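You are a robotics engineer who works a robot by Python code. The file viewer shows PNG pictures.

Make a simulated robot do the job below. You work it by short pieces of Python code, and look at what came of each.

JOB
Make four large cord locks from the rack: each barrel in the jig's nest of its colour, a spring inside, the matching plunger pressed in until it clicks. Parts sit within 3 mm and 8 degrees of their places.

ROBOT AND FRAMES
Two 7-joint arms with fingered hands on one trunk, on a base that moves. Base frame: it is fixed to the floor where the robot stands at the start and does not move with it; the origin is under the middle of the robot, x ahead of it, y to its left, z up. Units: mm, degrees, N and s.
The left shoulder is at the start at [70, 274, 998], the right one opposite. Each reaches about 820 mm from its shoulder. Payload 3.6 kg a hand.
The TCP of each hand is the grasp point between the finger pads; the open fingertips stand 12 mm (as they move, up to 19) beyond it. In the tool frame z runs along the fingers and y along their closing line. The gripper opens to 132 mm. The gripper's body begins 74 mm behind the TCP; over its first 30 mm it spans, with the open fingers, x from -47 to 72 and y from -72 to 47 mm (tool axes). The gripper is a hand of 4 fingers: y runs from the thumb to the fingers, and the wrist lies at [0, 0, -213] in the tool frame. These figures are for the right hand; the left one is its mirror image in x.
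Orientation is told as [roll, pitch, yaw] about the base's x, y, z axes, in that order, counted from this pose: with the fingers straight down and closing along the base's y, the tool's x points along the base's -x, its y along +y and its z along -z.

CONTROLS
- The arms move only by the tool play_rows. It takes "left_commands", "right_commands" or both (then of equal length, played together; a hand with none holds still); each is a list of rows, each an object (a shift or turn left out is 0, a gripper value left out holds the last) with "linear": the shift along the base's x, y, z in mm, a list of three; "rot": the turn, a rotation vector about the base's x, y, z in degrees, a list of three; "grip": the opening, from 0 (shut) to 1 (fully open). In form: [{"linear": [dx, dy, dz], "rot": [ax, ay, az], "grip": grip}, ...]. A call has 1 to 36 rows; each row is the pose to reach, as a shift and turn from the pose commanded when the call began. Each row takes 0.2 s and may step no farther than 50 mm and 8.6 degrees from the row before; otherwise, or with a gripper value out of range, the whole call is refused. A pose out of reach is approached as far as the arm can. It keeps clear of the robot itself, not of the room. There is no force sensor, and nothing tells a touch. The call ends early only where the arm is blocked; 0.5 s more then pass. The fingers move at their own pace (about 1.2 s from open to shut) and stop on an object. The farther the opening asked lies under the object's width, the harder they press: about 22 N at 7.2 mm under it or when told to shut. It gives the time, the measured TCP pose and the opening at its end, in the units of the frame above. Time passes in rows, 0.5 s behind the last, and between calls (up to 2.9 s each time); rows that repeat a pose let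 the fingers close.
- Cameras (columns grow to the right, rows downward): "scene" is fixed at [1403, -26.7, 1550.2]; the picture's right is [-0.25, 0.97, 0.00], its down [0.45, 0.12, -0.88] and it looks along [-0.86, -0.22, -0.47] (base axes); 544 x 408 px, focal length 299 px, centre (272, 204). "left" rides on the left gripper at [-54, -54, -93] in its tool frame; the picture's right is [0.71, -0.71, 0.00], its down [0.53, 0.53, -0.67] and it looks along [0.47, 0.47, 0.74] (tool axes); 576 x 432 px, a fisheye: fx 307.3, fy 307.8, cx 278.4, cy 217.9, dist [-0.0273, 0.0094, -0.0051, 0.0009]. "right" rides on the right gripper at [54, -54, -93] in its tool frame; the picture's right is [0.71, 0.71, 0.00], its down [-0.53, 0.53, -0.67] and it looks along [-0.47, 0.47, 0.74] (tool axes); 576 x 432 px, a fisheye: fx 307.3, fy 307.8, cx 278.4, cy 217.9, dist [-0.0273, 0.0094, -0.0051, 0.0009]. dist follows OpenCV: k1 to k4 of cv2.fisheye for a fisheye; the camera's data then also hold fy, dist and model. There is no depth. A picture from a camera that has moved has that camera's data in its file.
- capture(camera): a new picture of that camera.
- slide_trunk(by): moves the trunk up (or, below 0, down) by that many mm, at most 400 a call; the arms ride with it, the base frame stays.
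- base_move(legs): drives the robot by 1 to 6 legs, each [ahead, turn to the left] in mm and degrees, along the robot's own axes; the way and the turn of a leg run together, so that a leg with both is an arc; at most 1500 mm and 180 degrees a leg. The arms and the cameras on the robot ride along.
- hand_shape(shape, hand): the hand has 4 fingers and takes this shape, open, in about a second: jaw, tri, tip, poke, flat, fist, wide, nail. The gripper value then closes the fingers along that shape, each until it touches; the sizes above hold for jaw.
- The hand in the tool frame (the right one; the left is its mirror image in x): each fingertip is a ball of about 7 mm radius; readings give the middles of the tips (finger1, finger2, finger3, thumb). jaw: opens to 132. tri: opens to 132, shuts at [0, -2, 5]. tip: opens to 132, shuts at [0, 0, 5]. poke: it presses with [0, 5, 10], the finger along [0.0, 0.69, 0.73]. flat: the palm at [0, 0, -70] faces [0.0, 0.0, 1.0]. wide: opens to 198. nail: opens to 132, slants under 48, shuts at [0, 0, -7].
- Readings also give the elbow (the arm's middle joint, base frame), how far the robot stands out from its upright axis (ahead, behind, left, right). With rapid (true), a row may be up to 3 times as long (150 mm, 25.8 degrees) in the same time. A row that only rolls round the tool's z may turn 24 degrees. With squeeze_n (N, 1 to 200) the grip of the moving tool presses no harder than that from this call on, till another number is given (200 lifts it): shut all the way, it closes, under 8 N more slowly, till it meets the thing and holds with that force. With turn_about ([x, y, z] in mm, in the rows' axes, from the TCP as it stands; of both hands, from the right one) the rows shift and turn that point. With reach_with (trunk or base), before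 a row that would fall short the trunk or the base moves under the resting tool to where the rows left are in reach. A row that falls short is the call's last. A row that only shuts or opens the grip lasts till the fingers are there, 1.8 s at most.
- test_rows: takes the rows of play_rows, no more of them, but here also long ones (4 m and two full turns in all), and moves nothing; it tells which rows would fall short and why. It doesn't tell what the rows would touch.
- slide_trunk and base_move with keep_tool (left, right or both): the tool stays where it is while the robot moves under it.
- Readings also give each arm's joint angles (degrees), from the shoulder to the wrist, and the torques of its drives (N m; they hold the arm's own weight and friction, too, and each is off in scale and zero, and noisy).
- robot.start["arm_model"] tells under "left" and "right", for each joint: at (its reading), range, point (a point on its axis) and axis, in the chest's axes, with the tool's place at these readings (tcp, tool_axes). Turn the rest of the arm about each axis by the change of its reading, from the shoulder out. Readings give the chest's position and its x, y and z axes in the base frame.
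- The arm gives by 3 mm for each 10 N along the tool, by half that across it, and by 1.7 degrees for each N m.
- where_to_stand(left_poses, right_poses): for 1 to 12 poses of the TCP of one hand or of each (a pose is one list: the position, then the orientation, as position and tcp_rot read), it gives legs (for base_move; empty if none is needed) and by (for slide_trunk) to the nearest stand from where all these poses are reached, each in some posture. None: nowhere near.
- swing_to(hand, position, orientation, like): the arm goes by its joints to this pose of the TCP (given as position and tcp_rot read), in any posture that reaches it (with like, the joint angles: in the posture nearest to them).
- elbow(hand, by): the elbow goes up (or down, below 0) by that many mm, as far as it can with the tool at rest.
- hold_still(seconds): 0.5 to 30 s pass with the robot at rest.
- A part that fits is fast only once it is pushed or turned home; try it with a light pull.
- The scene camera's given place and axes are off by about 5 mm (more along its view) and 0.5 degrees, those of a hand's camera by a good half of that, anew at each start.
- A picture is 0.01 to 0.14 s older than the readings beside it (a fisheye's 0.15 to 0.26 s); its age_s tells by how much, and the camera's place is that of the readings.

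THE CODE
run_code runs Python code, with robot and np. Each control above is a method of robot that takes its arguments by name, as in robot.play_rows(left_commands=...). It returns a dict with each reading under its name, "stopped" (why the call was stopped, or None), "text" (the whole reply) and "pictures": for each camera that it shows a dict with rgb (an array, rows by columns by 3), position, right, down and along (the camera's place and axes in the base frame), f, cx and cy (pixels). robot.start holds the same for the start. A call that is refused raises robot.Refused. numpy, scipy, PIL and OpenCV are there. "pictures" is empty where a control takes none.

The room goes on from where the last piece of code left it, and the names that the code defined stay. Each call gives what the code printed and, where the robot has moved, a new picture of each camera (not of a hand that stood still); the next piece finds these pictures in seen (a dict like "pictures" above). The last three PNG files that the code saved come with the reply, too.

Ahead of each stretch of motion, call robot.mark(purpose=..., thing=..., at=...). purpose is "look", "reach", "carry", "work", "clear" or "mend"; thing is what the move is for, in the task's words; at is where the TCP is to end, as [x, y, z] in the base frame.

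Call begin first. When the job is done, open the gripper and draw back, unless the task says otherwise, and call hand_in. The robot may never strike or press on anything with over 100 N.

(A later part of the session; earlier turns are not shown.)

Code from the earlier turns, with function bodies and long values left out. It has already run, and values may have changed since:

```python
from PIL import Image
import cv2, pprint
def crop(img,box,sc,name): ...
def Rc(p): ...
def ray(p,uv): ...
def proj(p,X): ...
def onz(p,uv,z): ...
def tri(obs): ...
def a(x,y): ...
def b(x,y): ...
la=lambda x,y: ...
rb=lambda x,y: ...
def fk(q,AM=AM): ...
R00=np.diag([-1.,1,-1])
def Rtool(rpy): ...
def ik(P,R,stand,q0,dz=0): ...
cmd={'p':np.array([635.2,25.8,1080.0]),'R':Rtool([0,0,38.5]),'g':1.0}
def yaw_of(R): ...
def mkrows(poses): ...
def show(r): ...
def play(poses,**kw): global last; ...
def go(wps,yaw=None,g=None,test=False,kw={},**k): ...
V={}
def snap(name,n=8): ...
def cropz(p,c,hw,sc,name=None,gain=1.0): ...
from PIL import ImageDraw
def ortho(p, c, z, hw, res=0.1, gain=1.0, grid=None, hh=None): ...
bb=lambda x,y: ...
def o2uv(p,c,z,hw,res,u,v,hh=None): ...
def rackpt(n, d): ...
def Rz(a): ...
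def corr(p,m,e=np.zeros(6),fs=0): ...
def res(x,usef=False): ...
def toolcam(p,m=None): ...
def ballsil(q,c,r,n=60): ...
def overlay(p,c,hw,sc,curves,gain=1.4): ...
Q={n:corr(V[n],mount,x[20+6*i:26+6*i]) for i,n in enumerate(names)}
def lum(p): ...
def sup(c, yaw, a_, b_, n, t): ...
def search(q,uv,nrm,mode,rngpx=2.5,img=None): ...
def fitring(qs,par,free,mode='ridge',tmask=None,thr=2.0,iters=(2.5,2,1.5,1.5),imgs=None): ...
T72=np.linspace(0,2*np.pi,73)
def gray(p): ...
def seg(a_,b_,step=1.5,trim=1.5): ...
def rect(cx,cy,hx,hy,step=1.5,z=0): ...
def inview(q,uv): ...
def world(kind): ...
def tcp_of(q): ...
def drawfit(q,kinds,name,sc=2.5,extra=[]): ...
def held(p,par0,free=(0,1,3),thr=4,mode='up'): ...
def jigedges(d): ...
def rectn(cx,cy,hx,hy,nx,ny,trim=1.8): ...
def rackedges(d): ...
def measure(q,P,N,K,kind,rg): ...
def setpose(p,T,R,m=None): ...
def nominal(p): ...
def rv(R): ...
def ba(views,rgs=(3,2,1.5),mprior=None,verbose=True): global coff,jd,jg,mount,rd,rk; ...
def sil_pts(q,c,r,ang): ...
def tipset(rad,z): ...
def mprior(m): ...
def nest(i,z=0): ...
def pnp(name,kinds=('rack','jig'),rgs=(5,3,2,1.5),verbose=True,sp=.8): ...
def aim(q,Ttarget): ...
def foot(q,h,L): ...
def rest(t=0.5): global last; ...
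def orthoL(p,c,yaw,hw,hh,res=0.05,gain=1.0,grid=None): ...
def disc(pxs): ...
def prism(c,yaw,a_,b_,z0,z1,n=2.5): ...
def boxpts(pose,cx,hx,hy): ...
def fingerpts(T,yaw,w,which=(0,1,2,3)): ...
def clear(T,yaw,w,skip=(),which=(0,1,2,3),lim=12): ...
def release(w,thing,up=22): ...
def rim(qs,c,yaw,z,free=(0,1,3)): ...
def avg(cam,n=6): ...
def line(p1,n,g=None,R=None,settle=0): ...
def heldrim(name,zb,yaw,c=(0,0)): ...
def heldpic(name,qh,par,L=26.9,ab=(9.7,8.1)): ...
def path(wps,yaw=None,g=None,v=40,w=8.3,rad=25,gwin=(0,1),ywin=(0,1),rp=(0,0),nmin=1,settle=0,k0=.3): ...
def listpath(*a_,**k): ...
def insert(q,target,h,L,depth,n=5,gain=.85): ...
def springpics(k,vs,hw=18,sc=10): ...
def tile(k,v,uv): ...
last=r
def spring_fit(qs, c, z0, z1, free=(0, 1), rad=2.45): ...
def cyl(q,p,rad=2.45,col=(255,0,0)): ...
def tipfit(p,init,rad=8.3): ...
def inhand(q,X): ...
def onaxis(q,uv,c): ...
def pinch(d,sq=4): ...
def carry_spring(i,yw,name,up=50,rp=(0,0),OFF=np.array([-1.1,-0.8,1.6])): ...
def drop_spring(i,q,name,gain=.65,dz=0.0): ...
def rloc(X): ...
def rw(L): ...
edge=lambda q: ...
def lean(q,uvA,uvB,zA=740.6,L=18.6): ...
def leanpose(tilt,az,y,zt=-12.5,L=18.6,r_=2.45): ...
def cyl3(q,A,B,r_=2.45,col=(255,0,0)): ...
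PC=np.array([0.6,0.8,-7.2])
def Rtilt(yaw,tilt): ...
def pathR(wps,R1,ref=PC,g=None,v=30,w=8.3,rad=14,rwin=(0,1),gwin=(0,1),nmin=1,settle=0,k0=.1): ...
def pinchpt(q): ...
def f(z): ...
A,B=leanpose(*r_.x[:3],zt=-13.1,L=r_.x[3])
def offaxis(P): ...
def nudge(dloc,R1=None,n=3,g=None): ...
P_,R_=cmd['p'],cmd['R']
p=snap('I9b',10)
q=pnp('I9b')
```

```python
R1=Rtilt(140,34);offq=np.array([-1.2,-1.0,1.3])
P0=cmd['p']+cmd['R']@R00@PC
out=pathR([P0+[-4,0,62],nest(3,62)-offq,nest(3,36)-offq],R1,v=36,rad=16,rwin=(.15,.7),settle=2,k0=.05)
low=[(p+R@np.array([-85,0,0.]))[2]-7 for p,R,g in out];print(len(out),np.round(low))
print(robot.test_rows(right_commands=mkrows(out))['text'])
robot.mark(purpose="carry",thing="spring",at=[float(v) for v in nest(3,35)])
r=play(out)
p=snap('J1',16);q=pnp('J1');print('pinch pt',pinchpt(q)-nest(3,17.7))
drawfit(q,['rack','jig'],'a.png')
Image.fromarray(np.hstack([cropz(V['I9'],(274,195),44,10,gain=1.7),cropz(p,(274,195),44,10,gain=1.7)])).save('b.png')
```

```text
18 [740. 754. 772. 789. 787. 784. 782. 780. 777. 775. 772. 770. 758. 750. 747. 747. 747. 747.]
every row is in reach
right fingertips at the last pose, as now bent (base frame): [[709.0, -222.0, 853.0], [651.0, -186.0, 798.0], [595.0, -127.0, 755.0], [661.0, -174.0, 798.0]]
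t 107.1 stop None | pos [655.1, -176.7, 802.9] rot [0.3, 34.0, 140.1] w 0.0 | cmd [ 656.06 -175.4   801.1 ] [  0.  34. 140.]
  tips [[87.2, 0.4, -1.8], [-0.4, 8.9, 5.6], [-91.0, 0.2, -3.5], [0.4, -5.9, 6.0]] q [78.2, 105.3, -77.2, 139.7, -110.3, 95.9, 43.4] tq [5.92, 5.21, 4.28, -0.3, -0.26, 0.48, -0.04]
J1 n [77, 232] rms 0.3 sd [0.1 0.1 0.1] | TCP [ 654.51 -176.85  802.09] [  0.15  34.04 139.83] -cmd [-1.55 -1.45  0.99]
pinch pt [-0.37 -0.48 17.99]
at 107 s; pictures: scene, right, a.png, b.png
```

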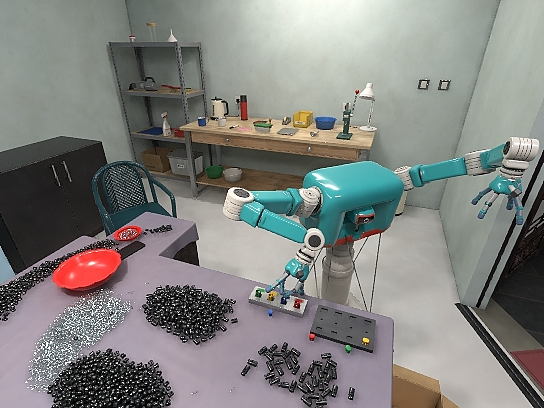

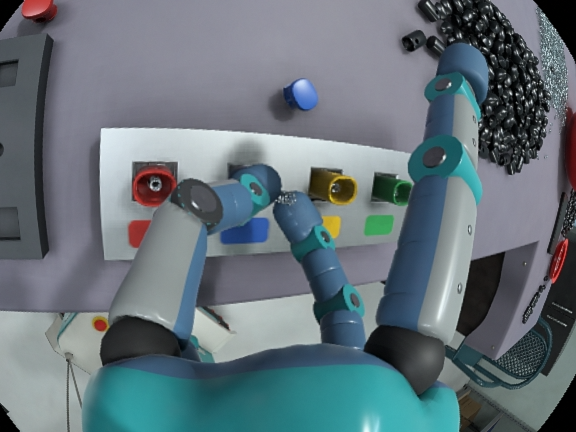

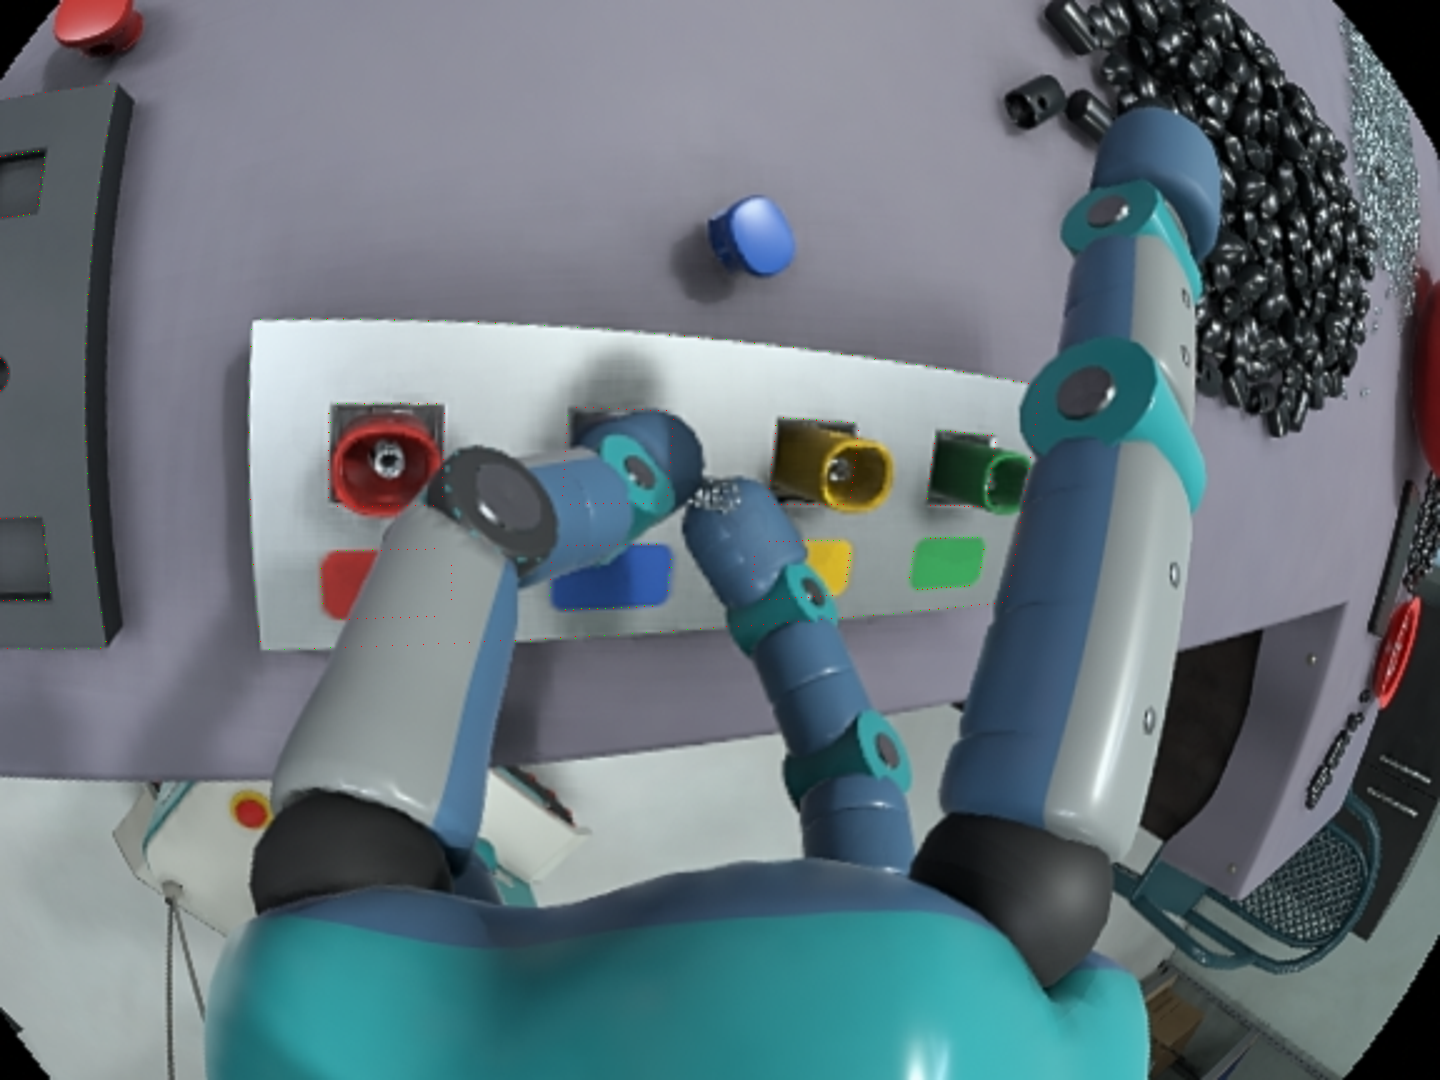

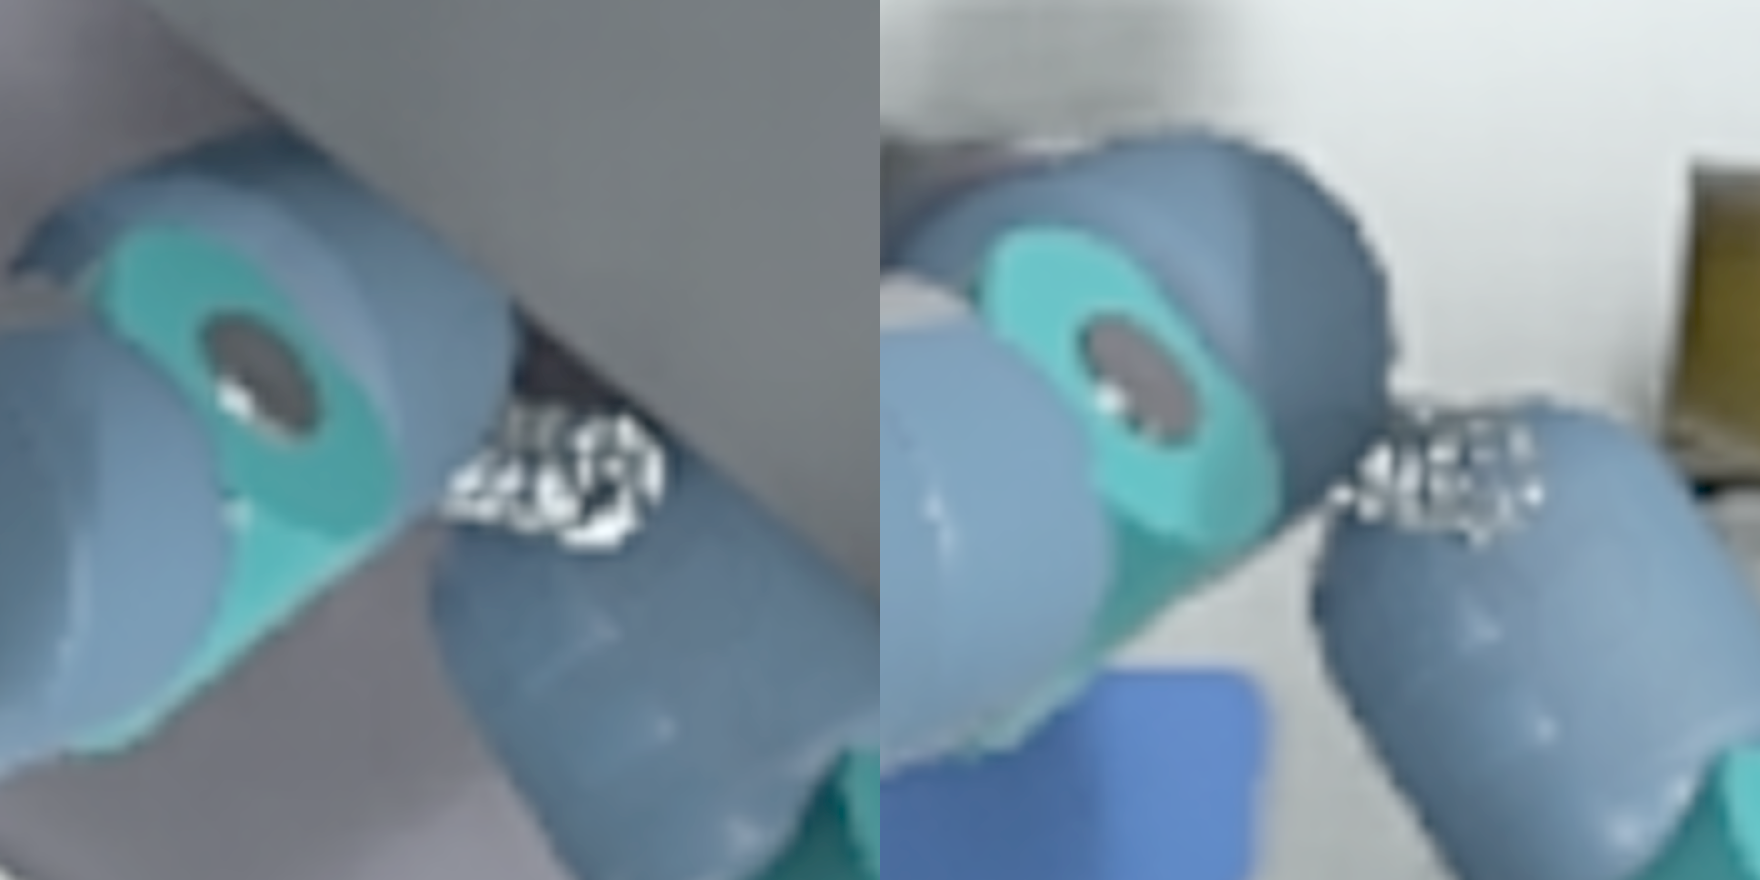

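```python
q=Q['J1']
cb=np.array([657.05,-179.3,777.8])
print(q['T'],q['cmdp'],pinchpt(q)-cb, last['right_fingertips'])
uv=proj(q,cb)
cur=[(proj(q,sup(cb,-6.3,7.9,6.4,2.5,T72)),(255,255,0))]
pp=pinchpt(q)
cur.append((proj(q,np.array([pp+[0,0,-7],pp+[0,0,12]])),(255,0,0)))
im=overlay(q,(274,215),60,8,cur,1.5)
Image.fromarray(im).save('a.png')
Image.fromarray(q['rgb'].astype(np.uint8)).save('b.png')
```

```text
[ 654.51 -176.85  802.09] [ 656.06 -175.4   801.1 ] [-0.37 -0.46 17.99] [[87.2, 0.4, -1.8], [-0.4, 8.9, 5.6], [-91.0, 0.2, -3.5], [0.4, -5.9, 6.0]]
at 107 s; pictures: a.png, b.png
```

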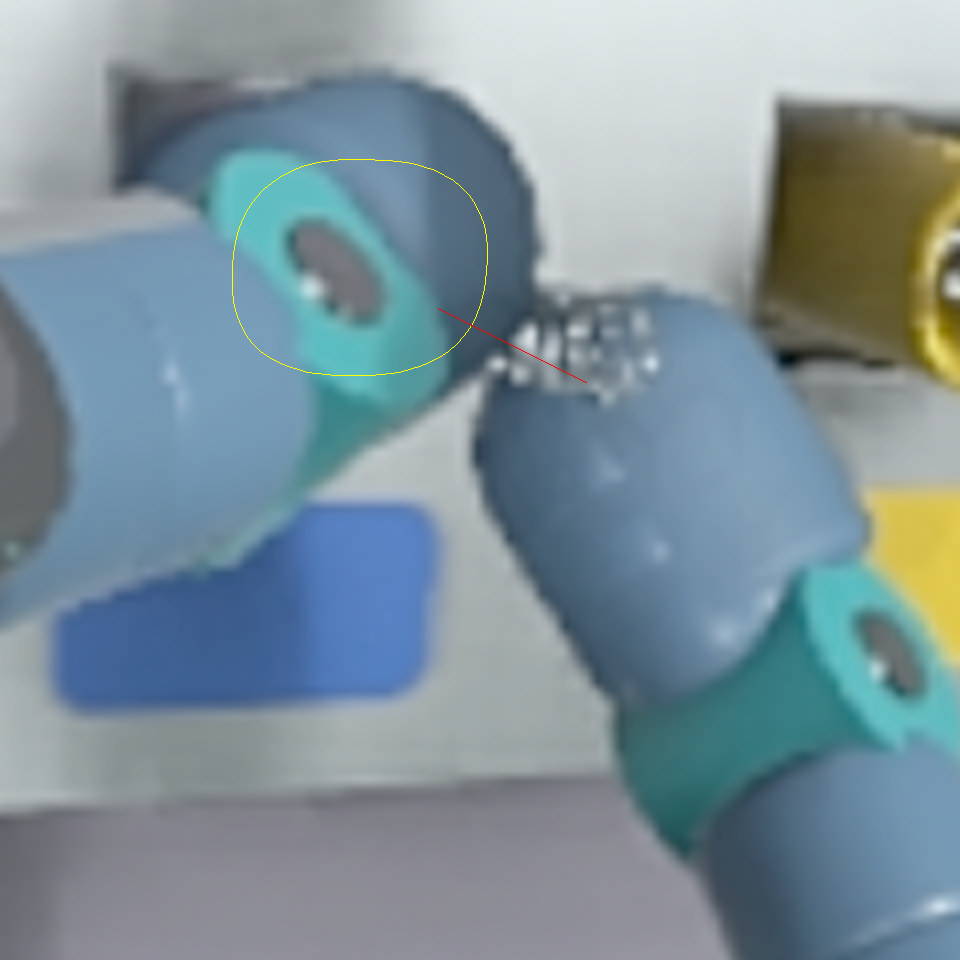

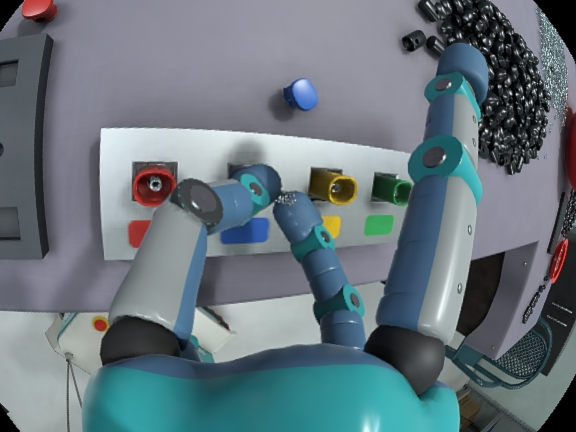

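```python
robot.mark(purpose="carry",thing="spring into the blue barrel",at=[657.3,-174.5,794.5])
P=cmd['p']+cmd['R']@R00@PC+np.array([1.25,0.95,-6.6])
r=play(pathR([P],cmd['R'],nmin=4,settle=1,k0=0))
snap('J2');q=pnp('J2')
print(pinchpt(q)-cb, last['right_fingertips'])
tips=np.array(last['right_fingertips'])@q['TR'].T+q['T'];print(tips)
cur=[(proj(q,sup(cb,-6.3,7.9,6.4,2.5,T72)),(255,255,0))]
pp=pinchpt(q)
cur.append((proj(q,np.array([pp+[0,0,-7],pp+[0,0,12]])),(255,0,0)))
Image.fromarray(overlay(q,(274,215),60,8,cur,1.5)).save('a.png')
```

```text
t 108.2 stop None | pos [655.2, -175.5, 796.0] rot [0.3, 34.0, 140.1] w 0.0 | cmd [ 657.31 -174.45  794.5 ] [  0.  34. 140.]
  tips [[87.2, 0.4, -1.8], [-0.4, 8.9, 5.6], [-91.0, 0.2, -3.5], [0.4, -5.9, 6.0]] q [77.3, 104.7, -77.7, 139.4, -111.4, 95.3, 43.9] tq [5.24, 5.19, 3.81, -0.07, -0.27, 0.39, 0.04]
J2 n [74, 229] rms 0.31 sd [0.09 0.1  0.11] | TCP [ 656.27 -175.61  796.75] [  0.13  34.05 139.82] -cmd [-1.04 -1.16  2.26]
[ 1.39  0.79 12.65] [[87.2, 0.4, -1.8], [-0.4, 8.9, 5.6], [-91.0, 0.2, -3.5], [0.4, -5.9, 6.0]]
[[ 710.44 -221.88  847.07]
 [ 652.66 -184.22  791.91]
 [ 597.05 -125.84  748.7 ]
 [ 662.9  -173.5   792.  ]]
at 108 s; pictures: scene, right, a.png
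```

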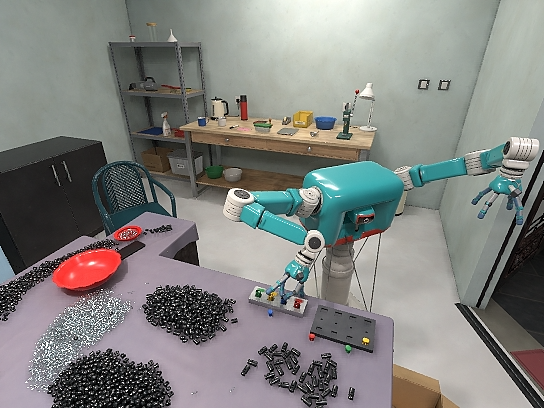

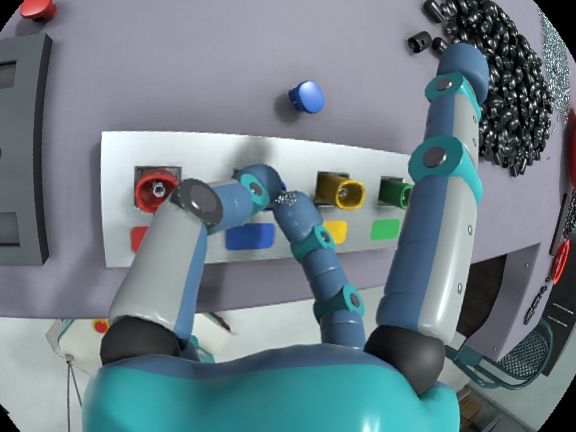

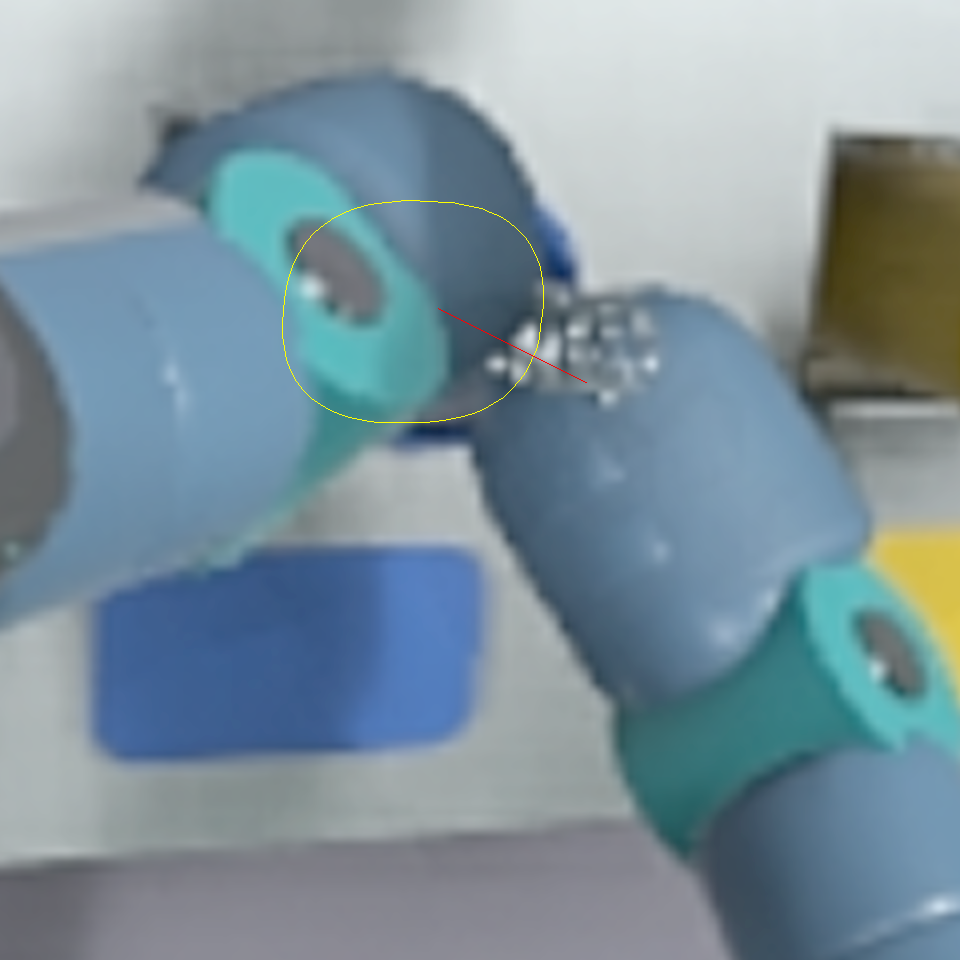

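```python
ims=[]
def camdir(q,c):
    d=np.array(c)-q['position'];return np.degrees(np.arccos(-d[2]/np.linalg.norm(d))),np.linalg.norm(d)
L=[]
for k,q in Q.items():
    for i in (1,2,3,4):
        c=nest(i,765)
        a,d=camdir(q,c);uv=proj(q,c)
        if a<14 and 20<uv[0]<556 and 20<uv[1]<412: L.append((k,i,round(a,1),round(d),uv.round()))
for l in L: print(l)
ims=[cropz(Q[k],uv,24,6,gain=1.8) for k,i,a,d,uv in L[:20]]
while len(ims)%5: ims.append(ims[0]*0)
Image.fromarray(np.vstack([np.hstack(ims[i:i+5]) for i in range(0,len(ims),5)])).save('a.png')
```

```text
Traceback (most recent call last):
  File "code91", line 14, in <module>
    Image.fromarray(np.vstack([np.hstack(ims[i:i+5]) for i in range(0,len(ims),5)])).save('a.png')
                    ~~~~~~~~~^^^^^^^^^^^^^^^^^^^^^^^^^^^^^^^^^^^^^^^^^^^^^^^^^^^^^^
ValueError: need at least one array to concatenate
at 108 s; pictures: none, as the robot has not moved
```

```python
L=[]
for k,q in Q.items():
    for i in (1,2,3,4):
        c=nest(i,770)
        a,d=camdir(q,c);uv=proj(q,c)
        if 20<uv[0]<556 and 20<uv[1]<412: L.append((round(a,1),k,i,round(d),uv.round()))
L.sort(key=lambda x:x[0])
for l in L[:15]: print(l)
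ims=[cropz(Q[k],uv,28,5,gain=1.8) for a,k,i,d,uv in L[:15]]
Image.fromarray(np.vstack([np.hstack(ims[i:i+5]) for i in range(0,len(ims),5)])).save('a.png')
```

```text
Traceback (most recent call last):
  File "code92", line 11, in <module>
    Image.fromarray(np.vstack([np.hstack(ims[i:i+5]) for i in range(0,len(ims),5)])).save('a.png')
                    ~~~~~~~~~^^^^^^^^^^^^^^^^^^^^^^^^^^^^^^^^^^^^^^^^^^^^^^^^^^^^^^
ValueError: need at least one array to concatenate
at 108 s; pictures: none, as the robot has not moved
```

```python
print(nest(3,770), proj(Q['J2'],nest(3,770)))
```

```text
[ 657.05 -179.28 1530.09] [1246.69  818.83]
at 108 s; pictures: none, as the robot has not moved
```

```python
L=[]
for k,q in Q.items():
    for i in (1,2,3,4):
        c=nest(i,10)
        a,d=camdir(q,c);uv=proj(q,c)
        if 20<uv[0]<556 and 20<uv[1]<412: L.append((round(a,1),k,i,round(d),uv.round()))
L.sort(key=lambda x:x[0])
for l in L[:15]: print(l)
ims=[cropz(Q[k],uv,28,5,gain=1.8) for a,k,i,d,uv in L[:15]]
Image.fromarray(np.vstack([np.hstack(ims[i:i+5]) for i in range(0,len(ims),5)])).save('a.png')
```

```text
(np.float64(8.9), 'J1', 4, 142, array([154., 185.]))
(np.float64(10.0), 'J2', 4, 137, array([157., 190.]))
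(np.float64(21.2), 'J1', 3, 151, array([253., 185.]))
(np.float64(22.1), 'B1', 2, 151, array([355.,  88.]))
(np.float64(22.6), 'J2', 3, 147, array([260., 191.]))
(np.float64(25.5), 'H4', 3, 129, array([193., 106.]))
(np.float64(25.6), 'H3', 3, 129, array([193., 107.]))
(np.float64(25.9), 'B4', 2, 124, array([363., 107.]))
(np.float64(26.0), 'B3', 2, 124, array([365., 108.]))
(np.float64(26.1), 'B2', 2, 127, array([358., 112.]))
(np.float64(26.8), 'D3', 1, 127, array([361., 114.]))
(np.float64(27.2), 'B1', 1, 157, array([430.,  31.]))
(np.float64(27.8), 'B5', 2, 115, array([368., 117.]))
(np.float64(28.8), 'D4', 1, 116, array([370., 122.]))
(np.float64(28.9), 'B1', 3, 159, array([283., 147.]))
at 108 s; pictures: a.png
```

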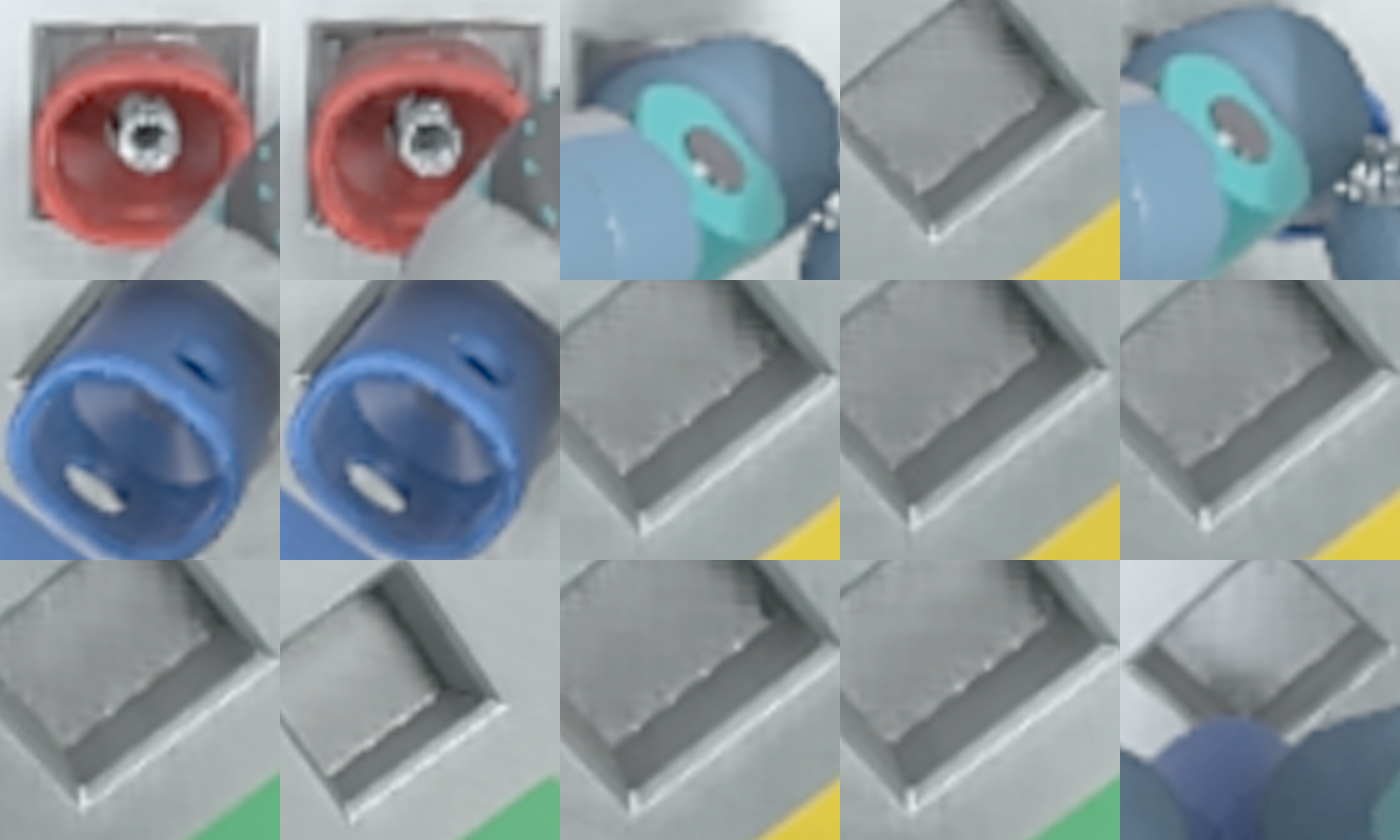

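```python
robot.mark(purpose="carry",thing="spring into the blue barrel",at=[656.7,-174.3,793.3])
p1=cmd['p']+np.array([-0.6,0.2,-1.2]);R=cmd['R']
play(line(p1,2,settle=1))
robot.mark(purpose="clear",thing="spring in the blue barrel",at=[656.7,-174.3,793.3])
r=play([(p1,R,4.7/132),(p1,R,7.9/132),(p1,R,11.1/132),(p1,R,18/132),(p1,R,18/132)])
snap('J3');q=pnp('J3')
print(pinchpt(q)-cb, last['right_fingertips'])
cur=[(proj(q,sup(cb,-6.3,7.9,6.4,2.5,T72)),(255,255,0))]+cyl(q,[cb[0],cb[1],765,769.6])
Image.fromarray(overlay(q,(274,205),60,8,cur,1.5)).save('a.png')
```

```text
t 108.9 stop None | pos [656.7, -176.7, 796.0] rot [0.3, 34.0, 140.1] w 0.0 | cmd [ 656.71 -174.25  793.3 ] [  0.  34. 140.]
  tips [[87.2, 0.4, -1.8], [-0.4, 8.9, 5.6], [-91.0, 0.2, -3.5], [0.4, -5.9, 6.0]] q [77.2, 104.6, -77.8, 139.5, -111.5, 95.3, 44.1] tq [5.78, 4.53, 4.08, -0.15, -0.26, 0.53, 0.01]
t 111.0 stop None | pos [656.7, -176.6, 796.0] rot [0.3, 34.0, 140.1] w 16.6 | cmd [ 656.71 -174.25  793.3 ] [  0.  34. 140.]
  tips [[94.9, 0.2, -7.1], [0.5, 15.0, 5.1], [-95.2, 0.1, -9.0], [0.0, -15.8, 6.2]] q [77.3, 104.6, -77.8, 139.4, -111.5, 95.3, 44.1] tq [5.86, 5.24, 4.06, -0.32, -0.28, 0.49, 0.06]
J3 n [68, 230] rms 0.33 sd [0.09 0.1  0.1 ] | TCP [ 655.7  -176.1   794.54] [  0.18  34.08 139.85] -cmd [-1.01 -1.85  1.24]
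[ 0.82  0.29 10.44] [[94.9, 0.2, -7.1], [0.5, 15.0, 5.1], [-95.2, 0.1, -9.0], [0.0, -15.8, 6.2]]
at 111 s; pictures: scene, right, a.png
```

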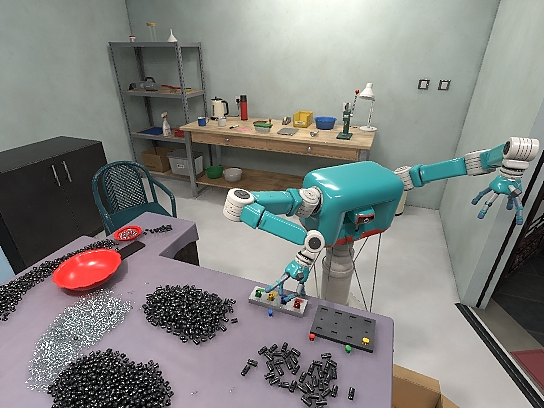

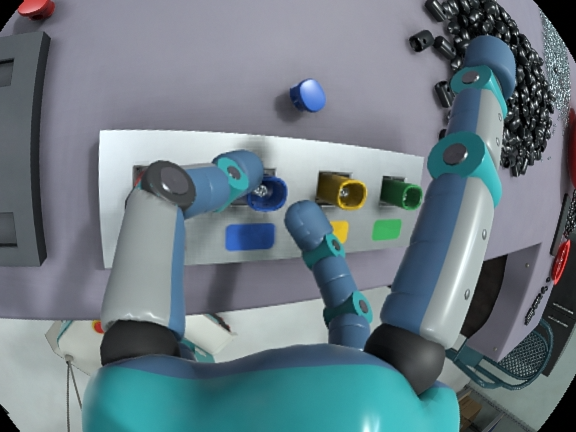

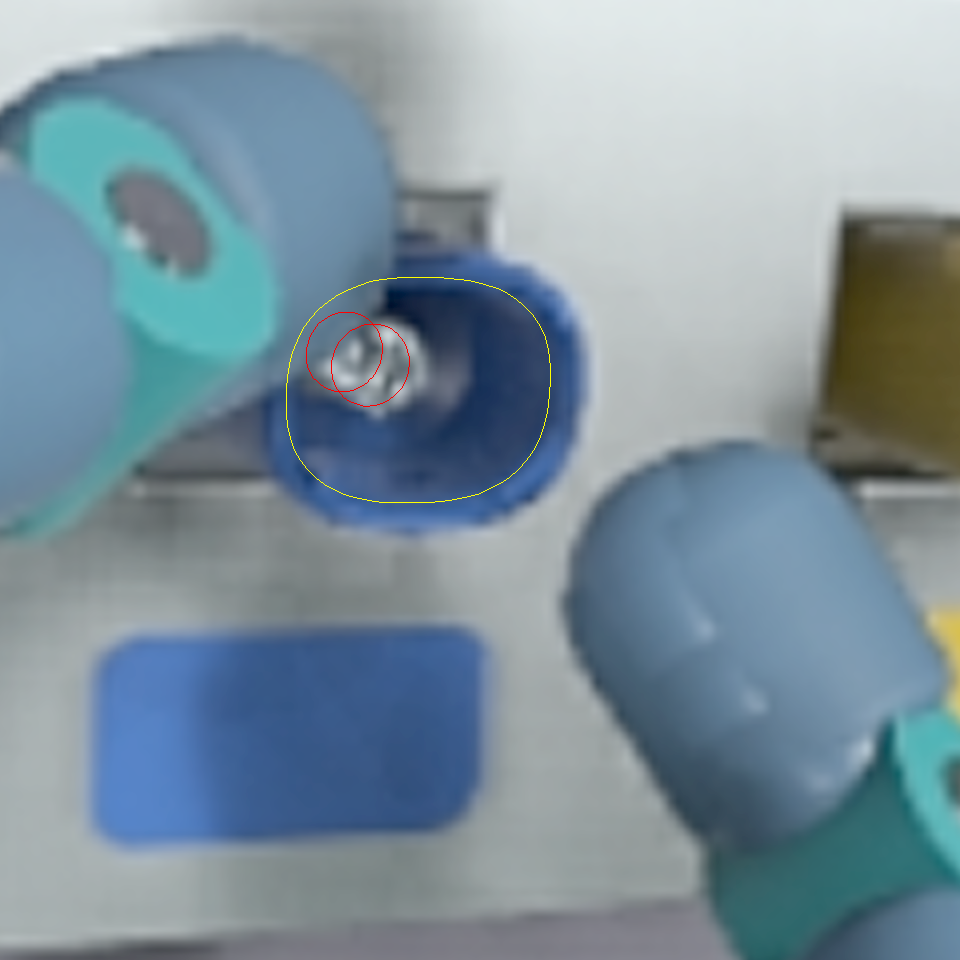

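```python
PL={'blue':[705,-215.4,754],'red':[765.6,-63.3,753.7],'green':[780,47.6,753.5],'yellow':[745.5,98,763]}
rows=[];VW={}
for k,c in PL.items():
    L=[]
    for n,q in Q.items():
        uv=proj(q,np.array(c));a,d=camdir(q,c)
        if 12<uv[0]<564 and 12<uv[1]<420 and np.hypot(uv[0]-278,uv[1]-218)<310 and (np.array(c)-q['position'])@q['along']>0: L.append((round(d),n,round(a),uv.round()))
    L.sort(key=lambda x:x[0]);VW[k]=L
    print(k,[(l[1],l[0],l[2]) for l in L])
```

```text
blue [('B5', 120, 12), ('B3', 130, 10), ('B4', 130, 11), ('B2', 133, 12), ('D4', 138, 32), ('H3', 138, 16), ('H4', 138, 16), ('D3', 149, 30), ('G3', 152, 30), ('G4', 153, 30), ('B1', 157, 8), ('E4', 169, 46), ('J3', 172, 30), ('J2', 175, 30), ('E3', 177, 43), ('C4', 179, 48), ('J1', 179, 29), ('C3', 187, 46), ('D2', 187, 55), ('D1', 196, 52), ('F4', 204, 50), ('F5', 206, 50), ('F3', 231, 65), ('F2', 232, 65), ('F0', 234, 53), ('F1', 238, 62), ('E2', 254, 65), ('E1', 262, 62), ('H1', 323, 72), ('H2', 328, 69), ('I2', 356, 73), ('I1', 358, 73), ('I6', 358, 74), ('I5', 359, 74), ('I3', 360, 71), ('I4', 360, 71), ('I7', 360, 74), ('I8', 360, 74), ('I9', 360, 73), ('I9b', 360, 73), ('R0', 547, 40)]
red [('D2', 121, 28), ('D1', 135, 26), ('E2', 135, 38), ('E1', 147, 34), ('C2', 153, 45), ('C1', 165, 42), ('H1', 175, 55), ('H2', 184, 51), ('B5', 221, 58), ('B3', 225, 55), ('B4', 226, 55), ('B2', 229, 55), ('B1', 241, 50), ('D4', 261, 63), ('D3', 268, 61), ('E4', 306, 67), ('E3', 311, 65), ('F4', 344, 67), ('F5', 346, 67), ('F0', 371, 67), ('F3', 385, 75), ('F2', 386, 75), ('F1', 390, 73), ('R0', 643, 49)]
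green [('H1', 112, 25), ('G1', 125, 31), ('H2', 125, 22), ('G2', 126, 31), ('E2', 145, 43), ('E1', 155, 38), ('A1', 225, 31), ('C2', 245, 64), ('C1', 254, 61), ('B5', 320, 68), ('B3', 322, 67), ('B4', 323, 67), ('B2', 326, 66), ('B1', 333, 62), ('D4', 364, 71), ('D3', 369, 69), ('E4', 411, 73), ('E3', 414, 72), ('F4', 446, 73), ('F5', 448, 73), ('R2', 458, 24), ('F0', 476, 73), ('F3', 492, 78), ('F2', 493, 78), ('F1', 496, 77), ('R0', 712, 54)]
yellow [('A4', 98, 7), ('A5', 98, 7), ('H1', 125, 42), ('H2', 135, 38), ('G1', 145, 47), ('G2', 146, 47), ('A2', 161, 11), ('E2', 186, 59), ('E1', 193, 55), ('A1', 218, 33), ('C2', 287, 70), ('C1', 295, 67), ('B5', 357, 72), ('B3', 359, 71), ('B4', 360, 71), ('B2', 363, 71), ('B1', 368, 67), ('D4', 403, 74), ('D3', 408, 73), ('E4', 450, 76), ('R2', 453, 25), ('E3', 454, 75), ('F4', 479, 75), ('F5', 481, 75), ('F0', 518, 75), ('F3', 529, 80), ('F2', 530, 80), ('F1', 533, 79), ('R0', 720, 55)]
at 111 s; pictures: none, as the robot has not moved
```

```python
sel={'blue':['B5','B3','H4','D4','J3','E4'],'red':['D2','D1','E2','E1','C2','H1'],'green':['H1','G1','H2','G2','E2','E1'],'yellow':['A4','H1','H2','G2','A2','E2']}
rows=[]
for k,c in PL.items():
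    rows.append(np.hstack([cropz(Q[n],proj(Q[n],np.array(c)-[0,0,4]),40,3,gain=1.6) for n in sel[k]]))
Image.fromarray(np.vstack(rows)).save('a.png')
rows=[]
for k,c in PL.items():
    rows.append(np.hstack([orthoL(Q[n],np.array(c,float),0,15,15,res=.125,gain=1.6,grid=5) for n in sel[k]]))
Image.fromarray(np.vstack(rows)).save('b.png')
```

```text
at 111 s; pictures: a.png, b.png
```

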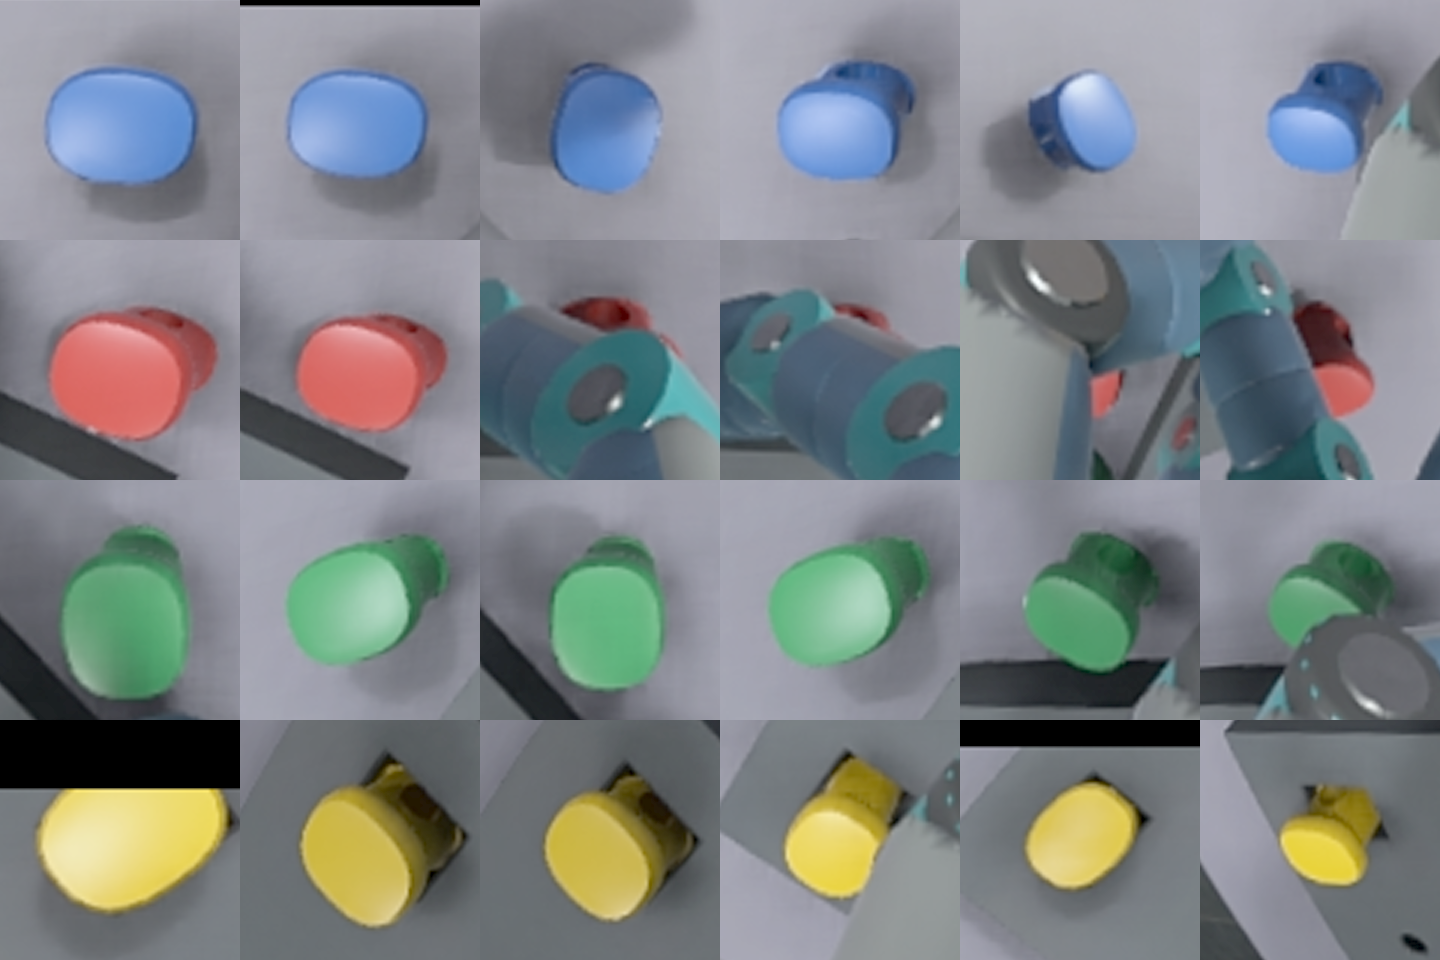

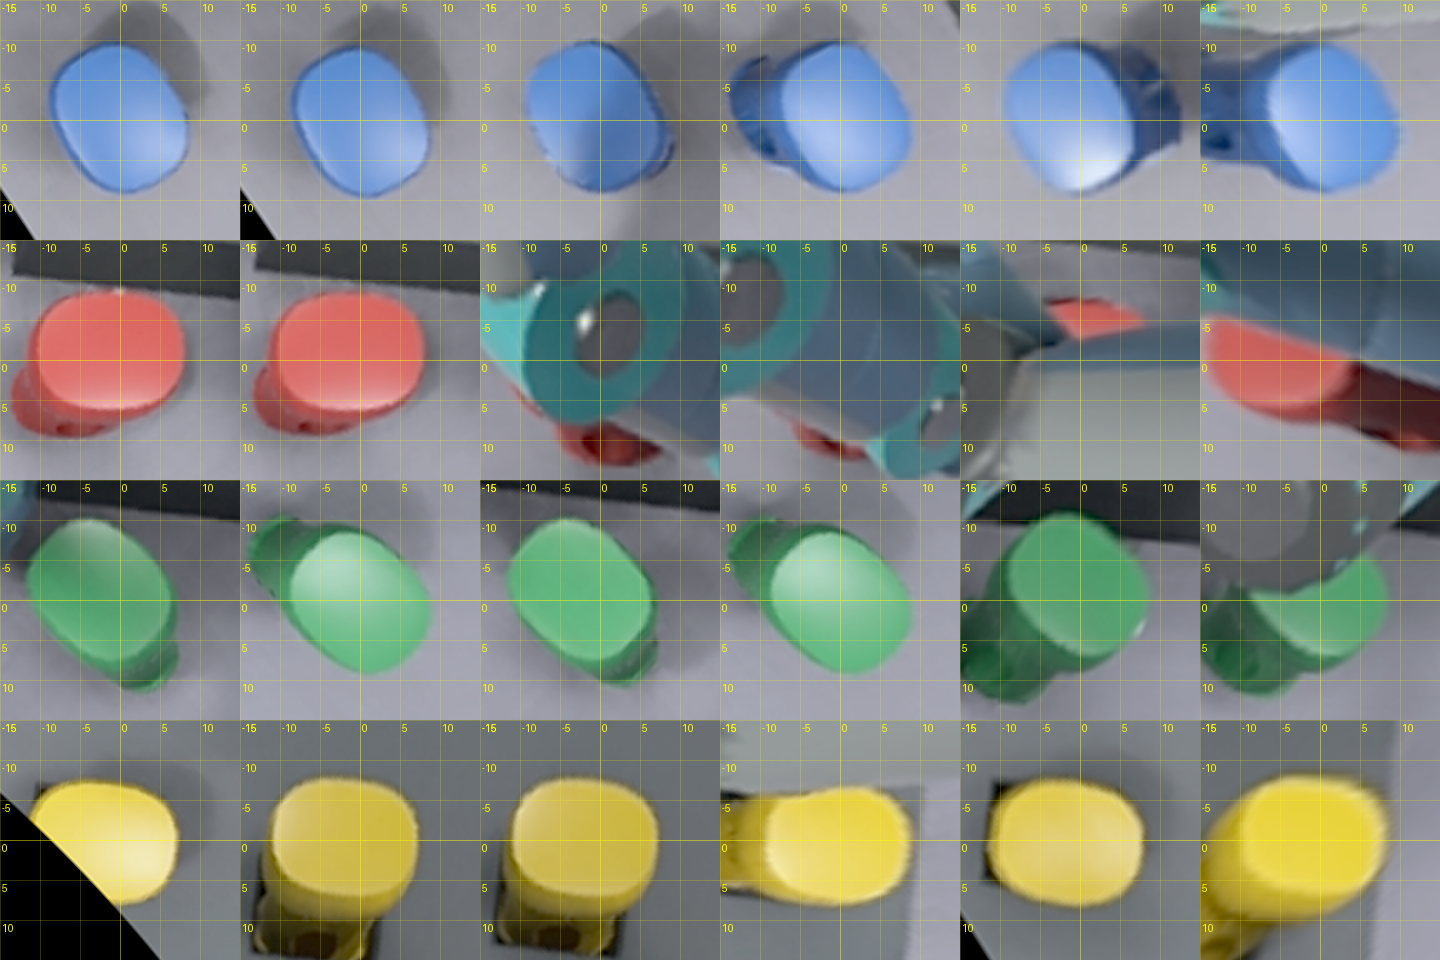

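```python
def side(q,c,hw=14,z0=735,z1=760,res=.08,gain=1.7):
    d=np.array(c)-q['position'];d[2]=0;d/=np.linalg.norm(d);e=np.array([d[1],-d[0],0])
    us=np.arange(-hw,hw,res);zs=np.arange(z1,z0,-res)
    U,Z=np.meshgrid(us,zs);P=np.array([c[0],c[1],0])+U[...,None]*e+Z[...,None]*np.array([0,0,1.])
    uv=proj(q,P).astype(np.float32);im=cv2.remap(q['rgb'],uv[...,0],uv[...,1],cv2.INTER_CUBIC)
    im=(255*(im/255.)**(1/gain)).astype(np.uint8);I=Image.fromarray(im);dr=ImageDraw.Draw(I,'RGBA')
    for z in np.arange(np.ceil(z0/5)*5,z1,5): v=(z1-z)/res;dr.line([(0,v),(I.size[0],v)],fill=(255,255,0,70));dr.text((1,v),'%d'%z,fill=(255,255,0))
    dr.text((100,2),'az %.0f el %.0f'%(np.degrees(np.arctan2(d[1],d[0])),90-camdir(q,c)[0]),fill=(255,255,255))
    return np.array(I)
ims=[side(Q[n],PL[k],z0=730,z1=764) for k,n in [('blue','E3'),('blue','C3'),('blue','F4'),('blue','F2'),('blue','D2'),('blue','H2'),('red','B5'),('red','D4'),('green','E2'),('green','C2'),('green','B5'),('green','G2')]]
Image.fromarray(np.vstack([np.hstack(ims[i:i+4]) for i in range(0,12,4)])).save('a.png')
```

```text
at 111 s; pictures: a.png
```

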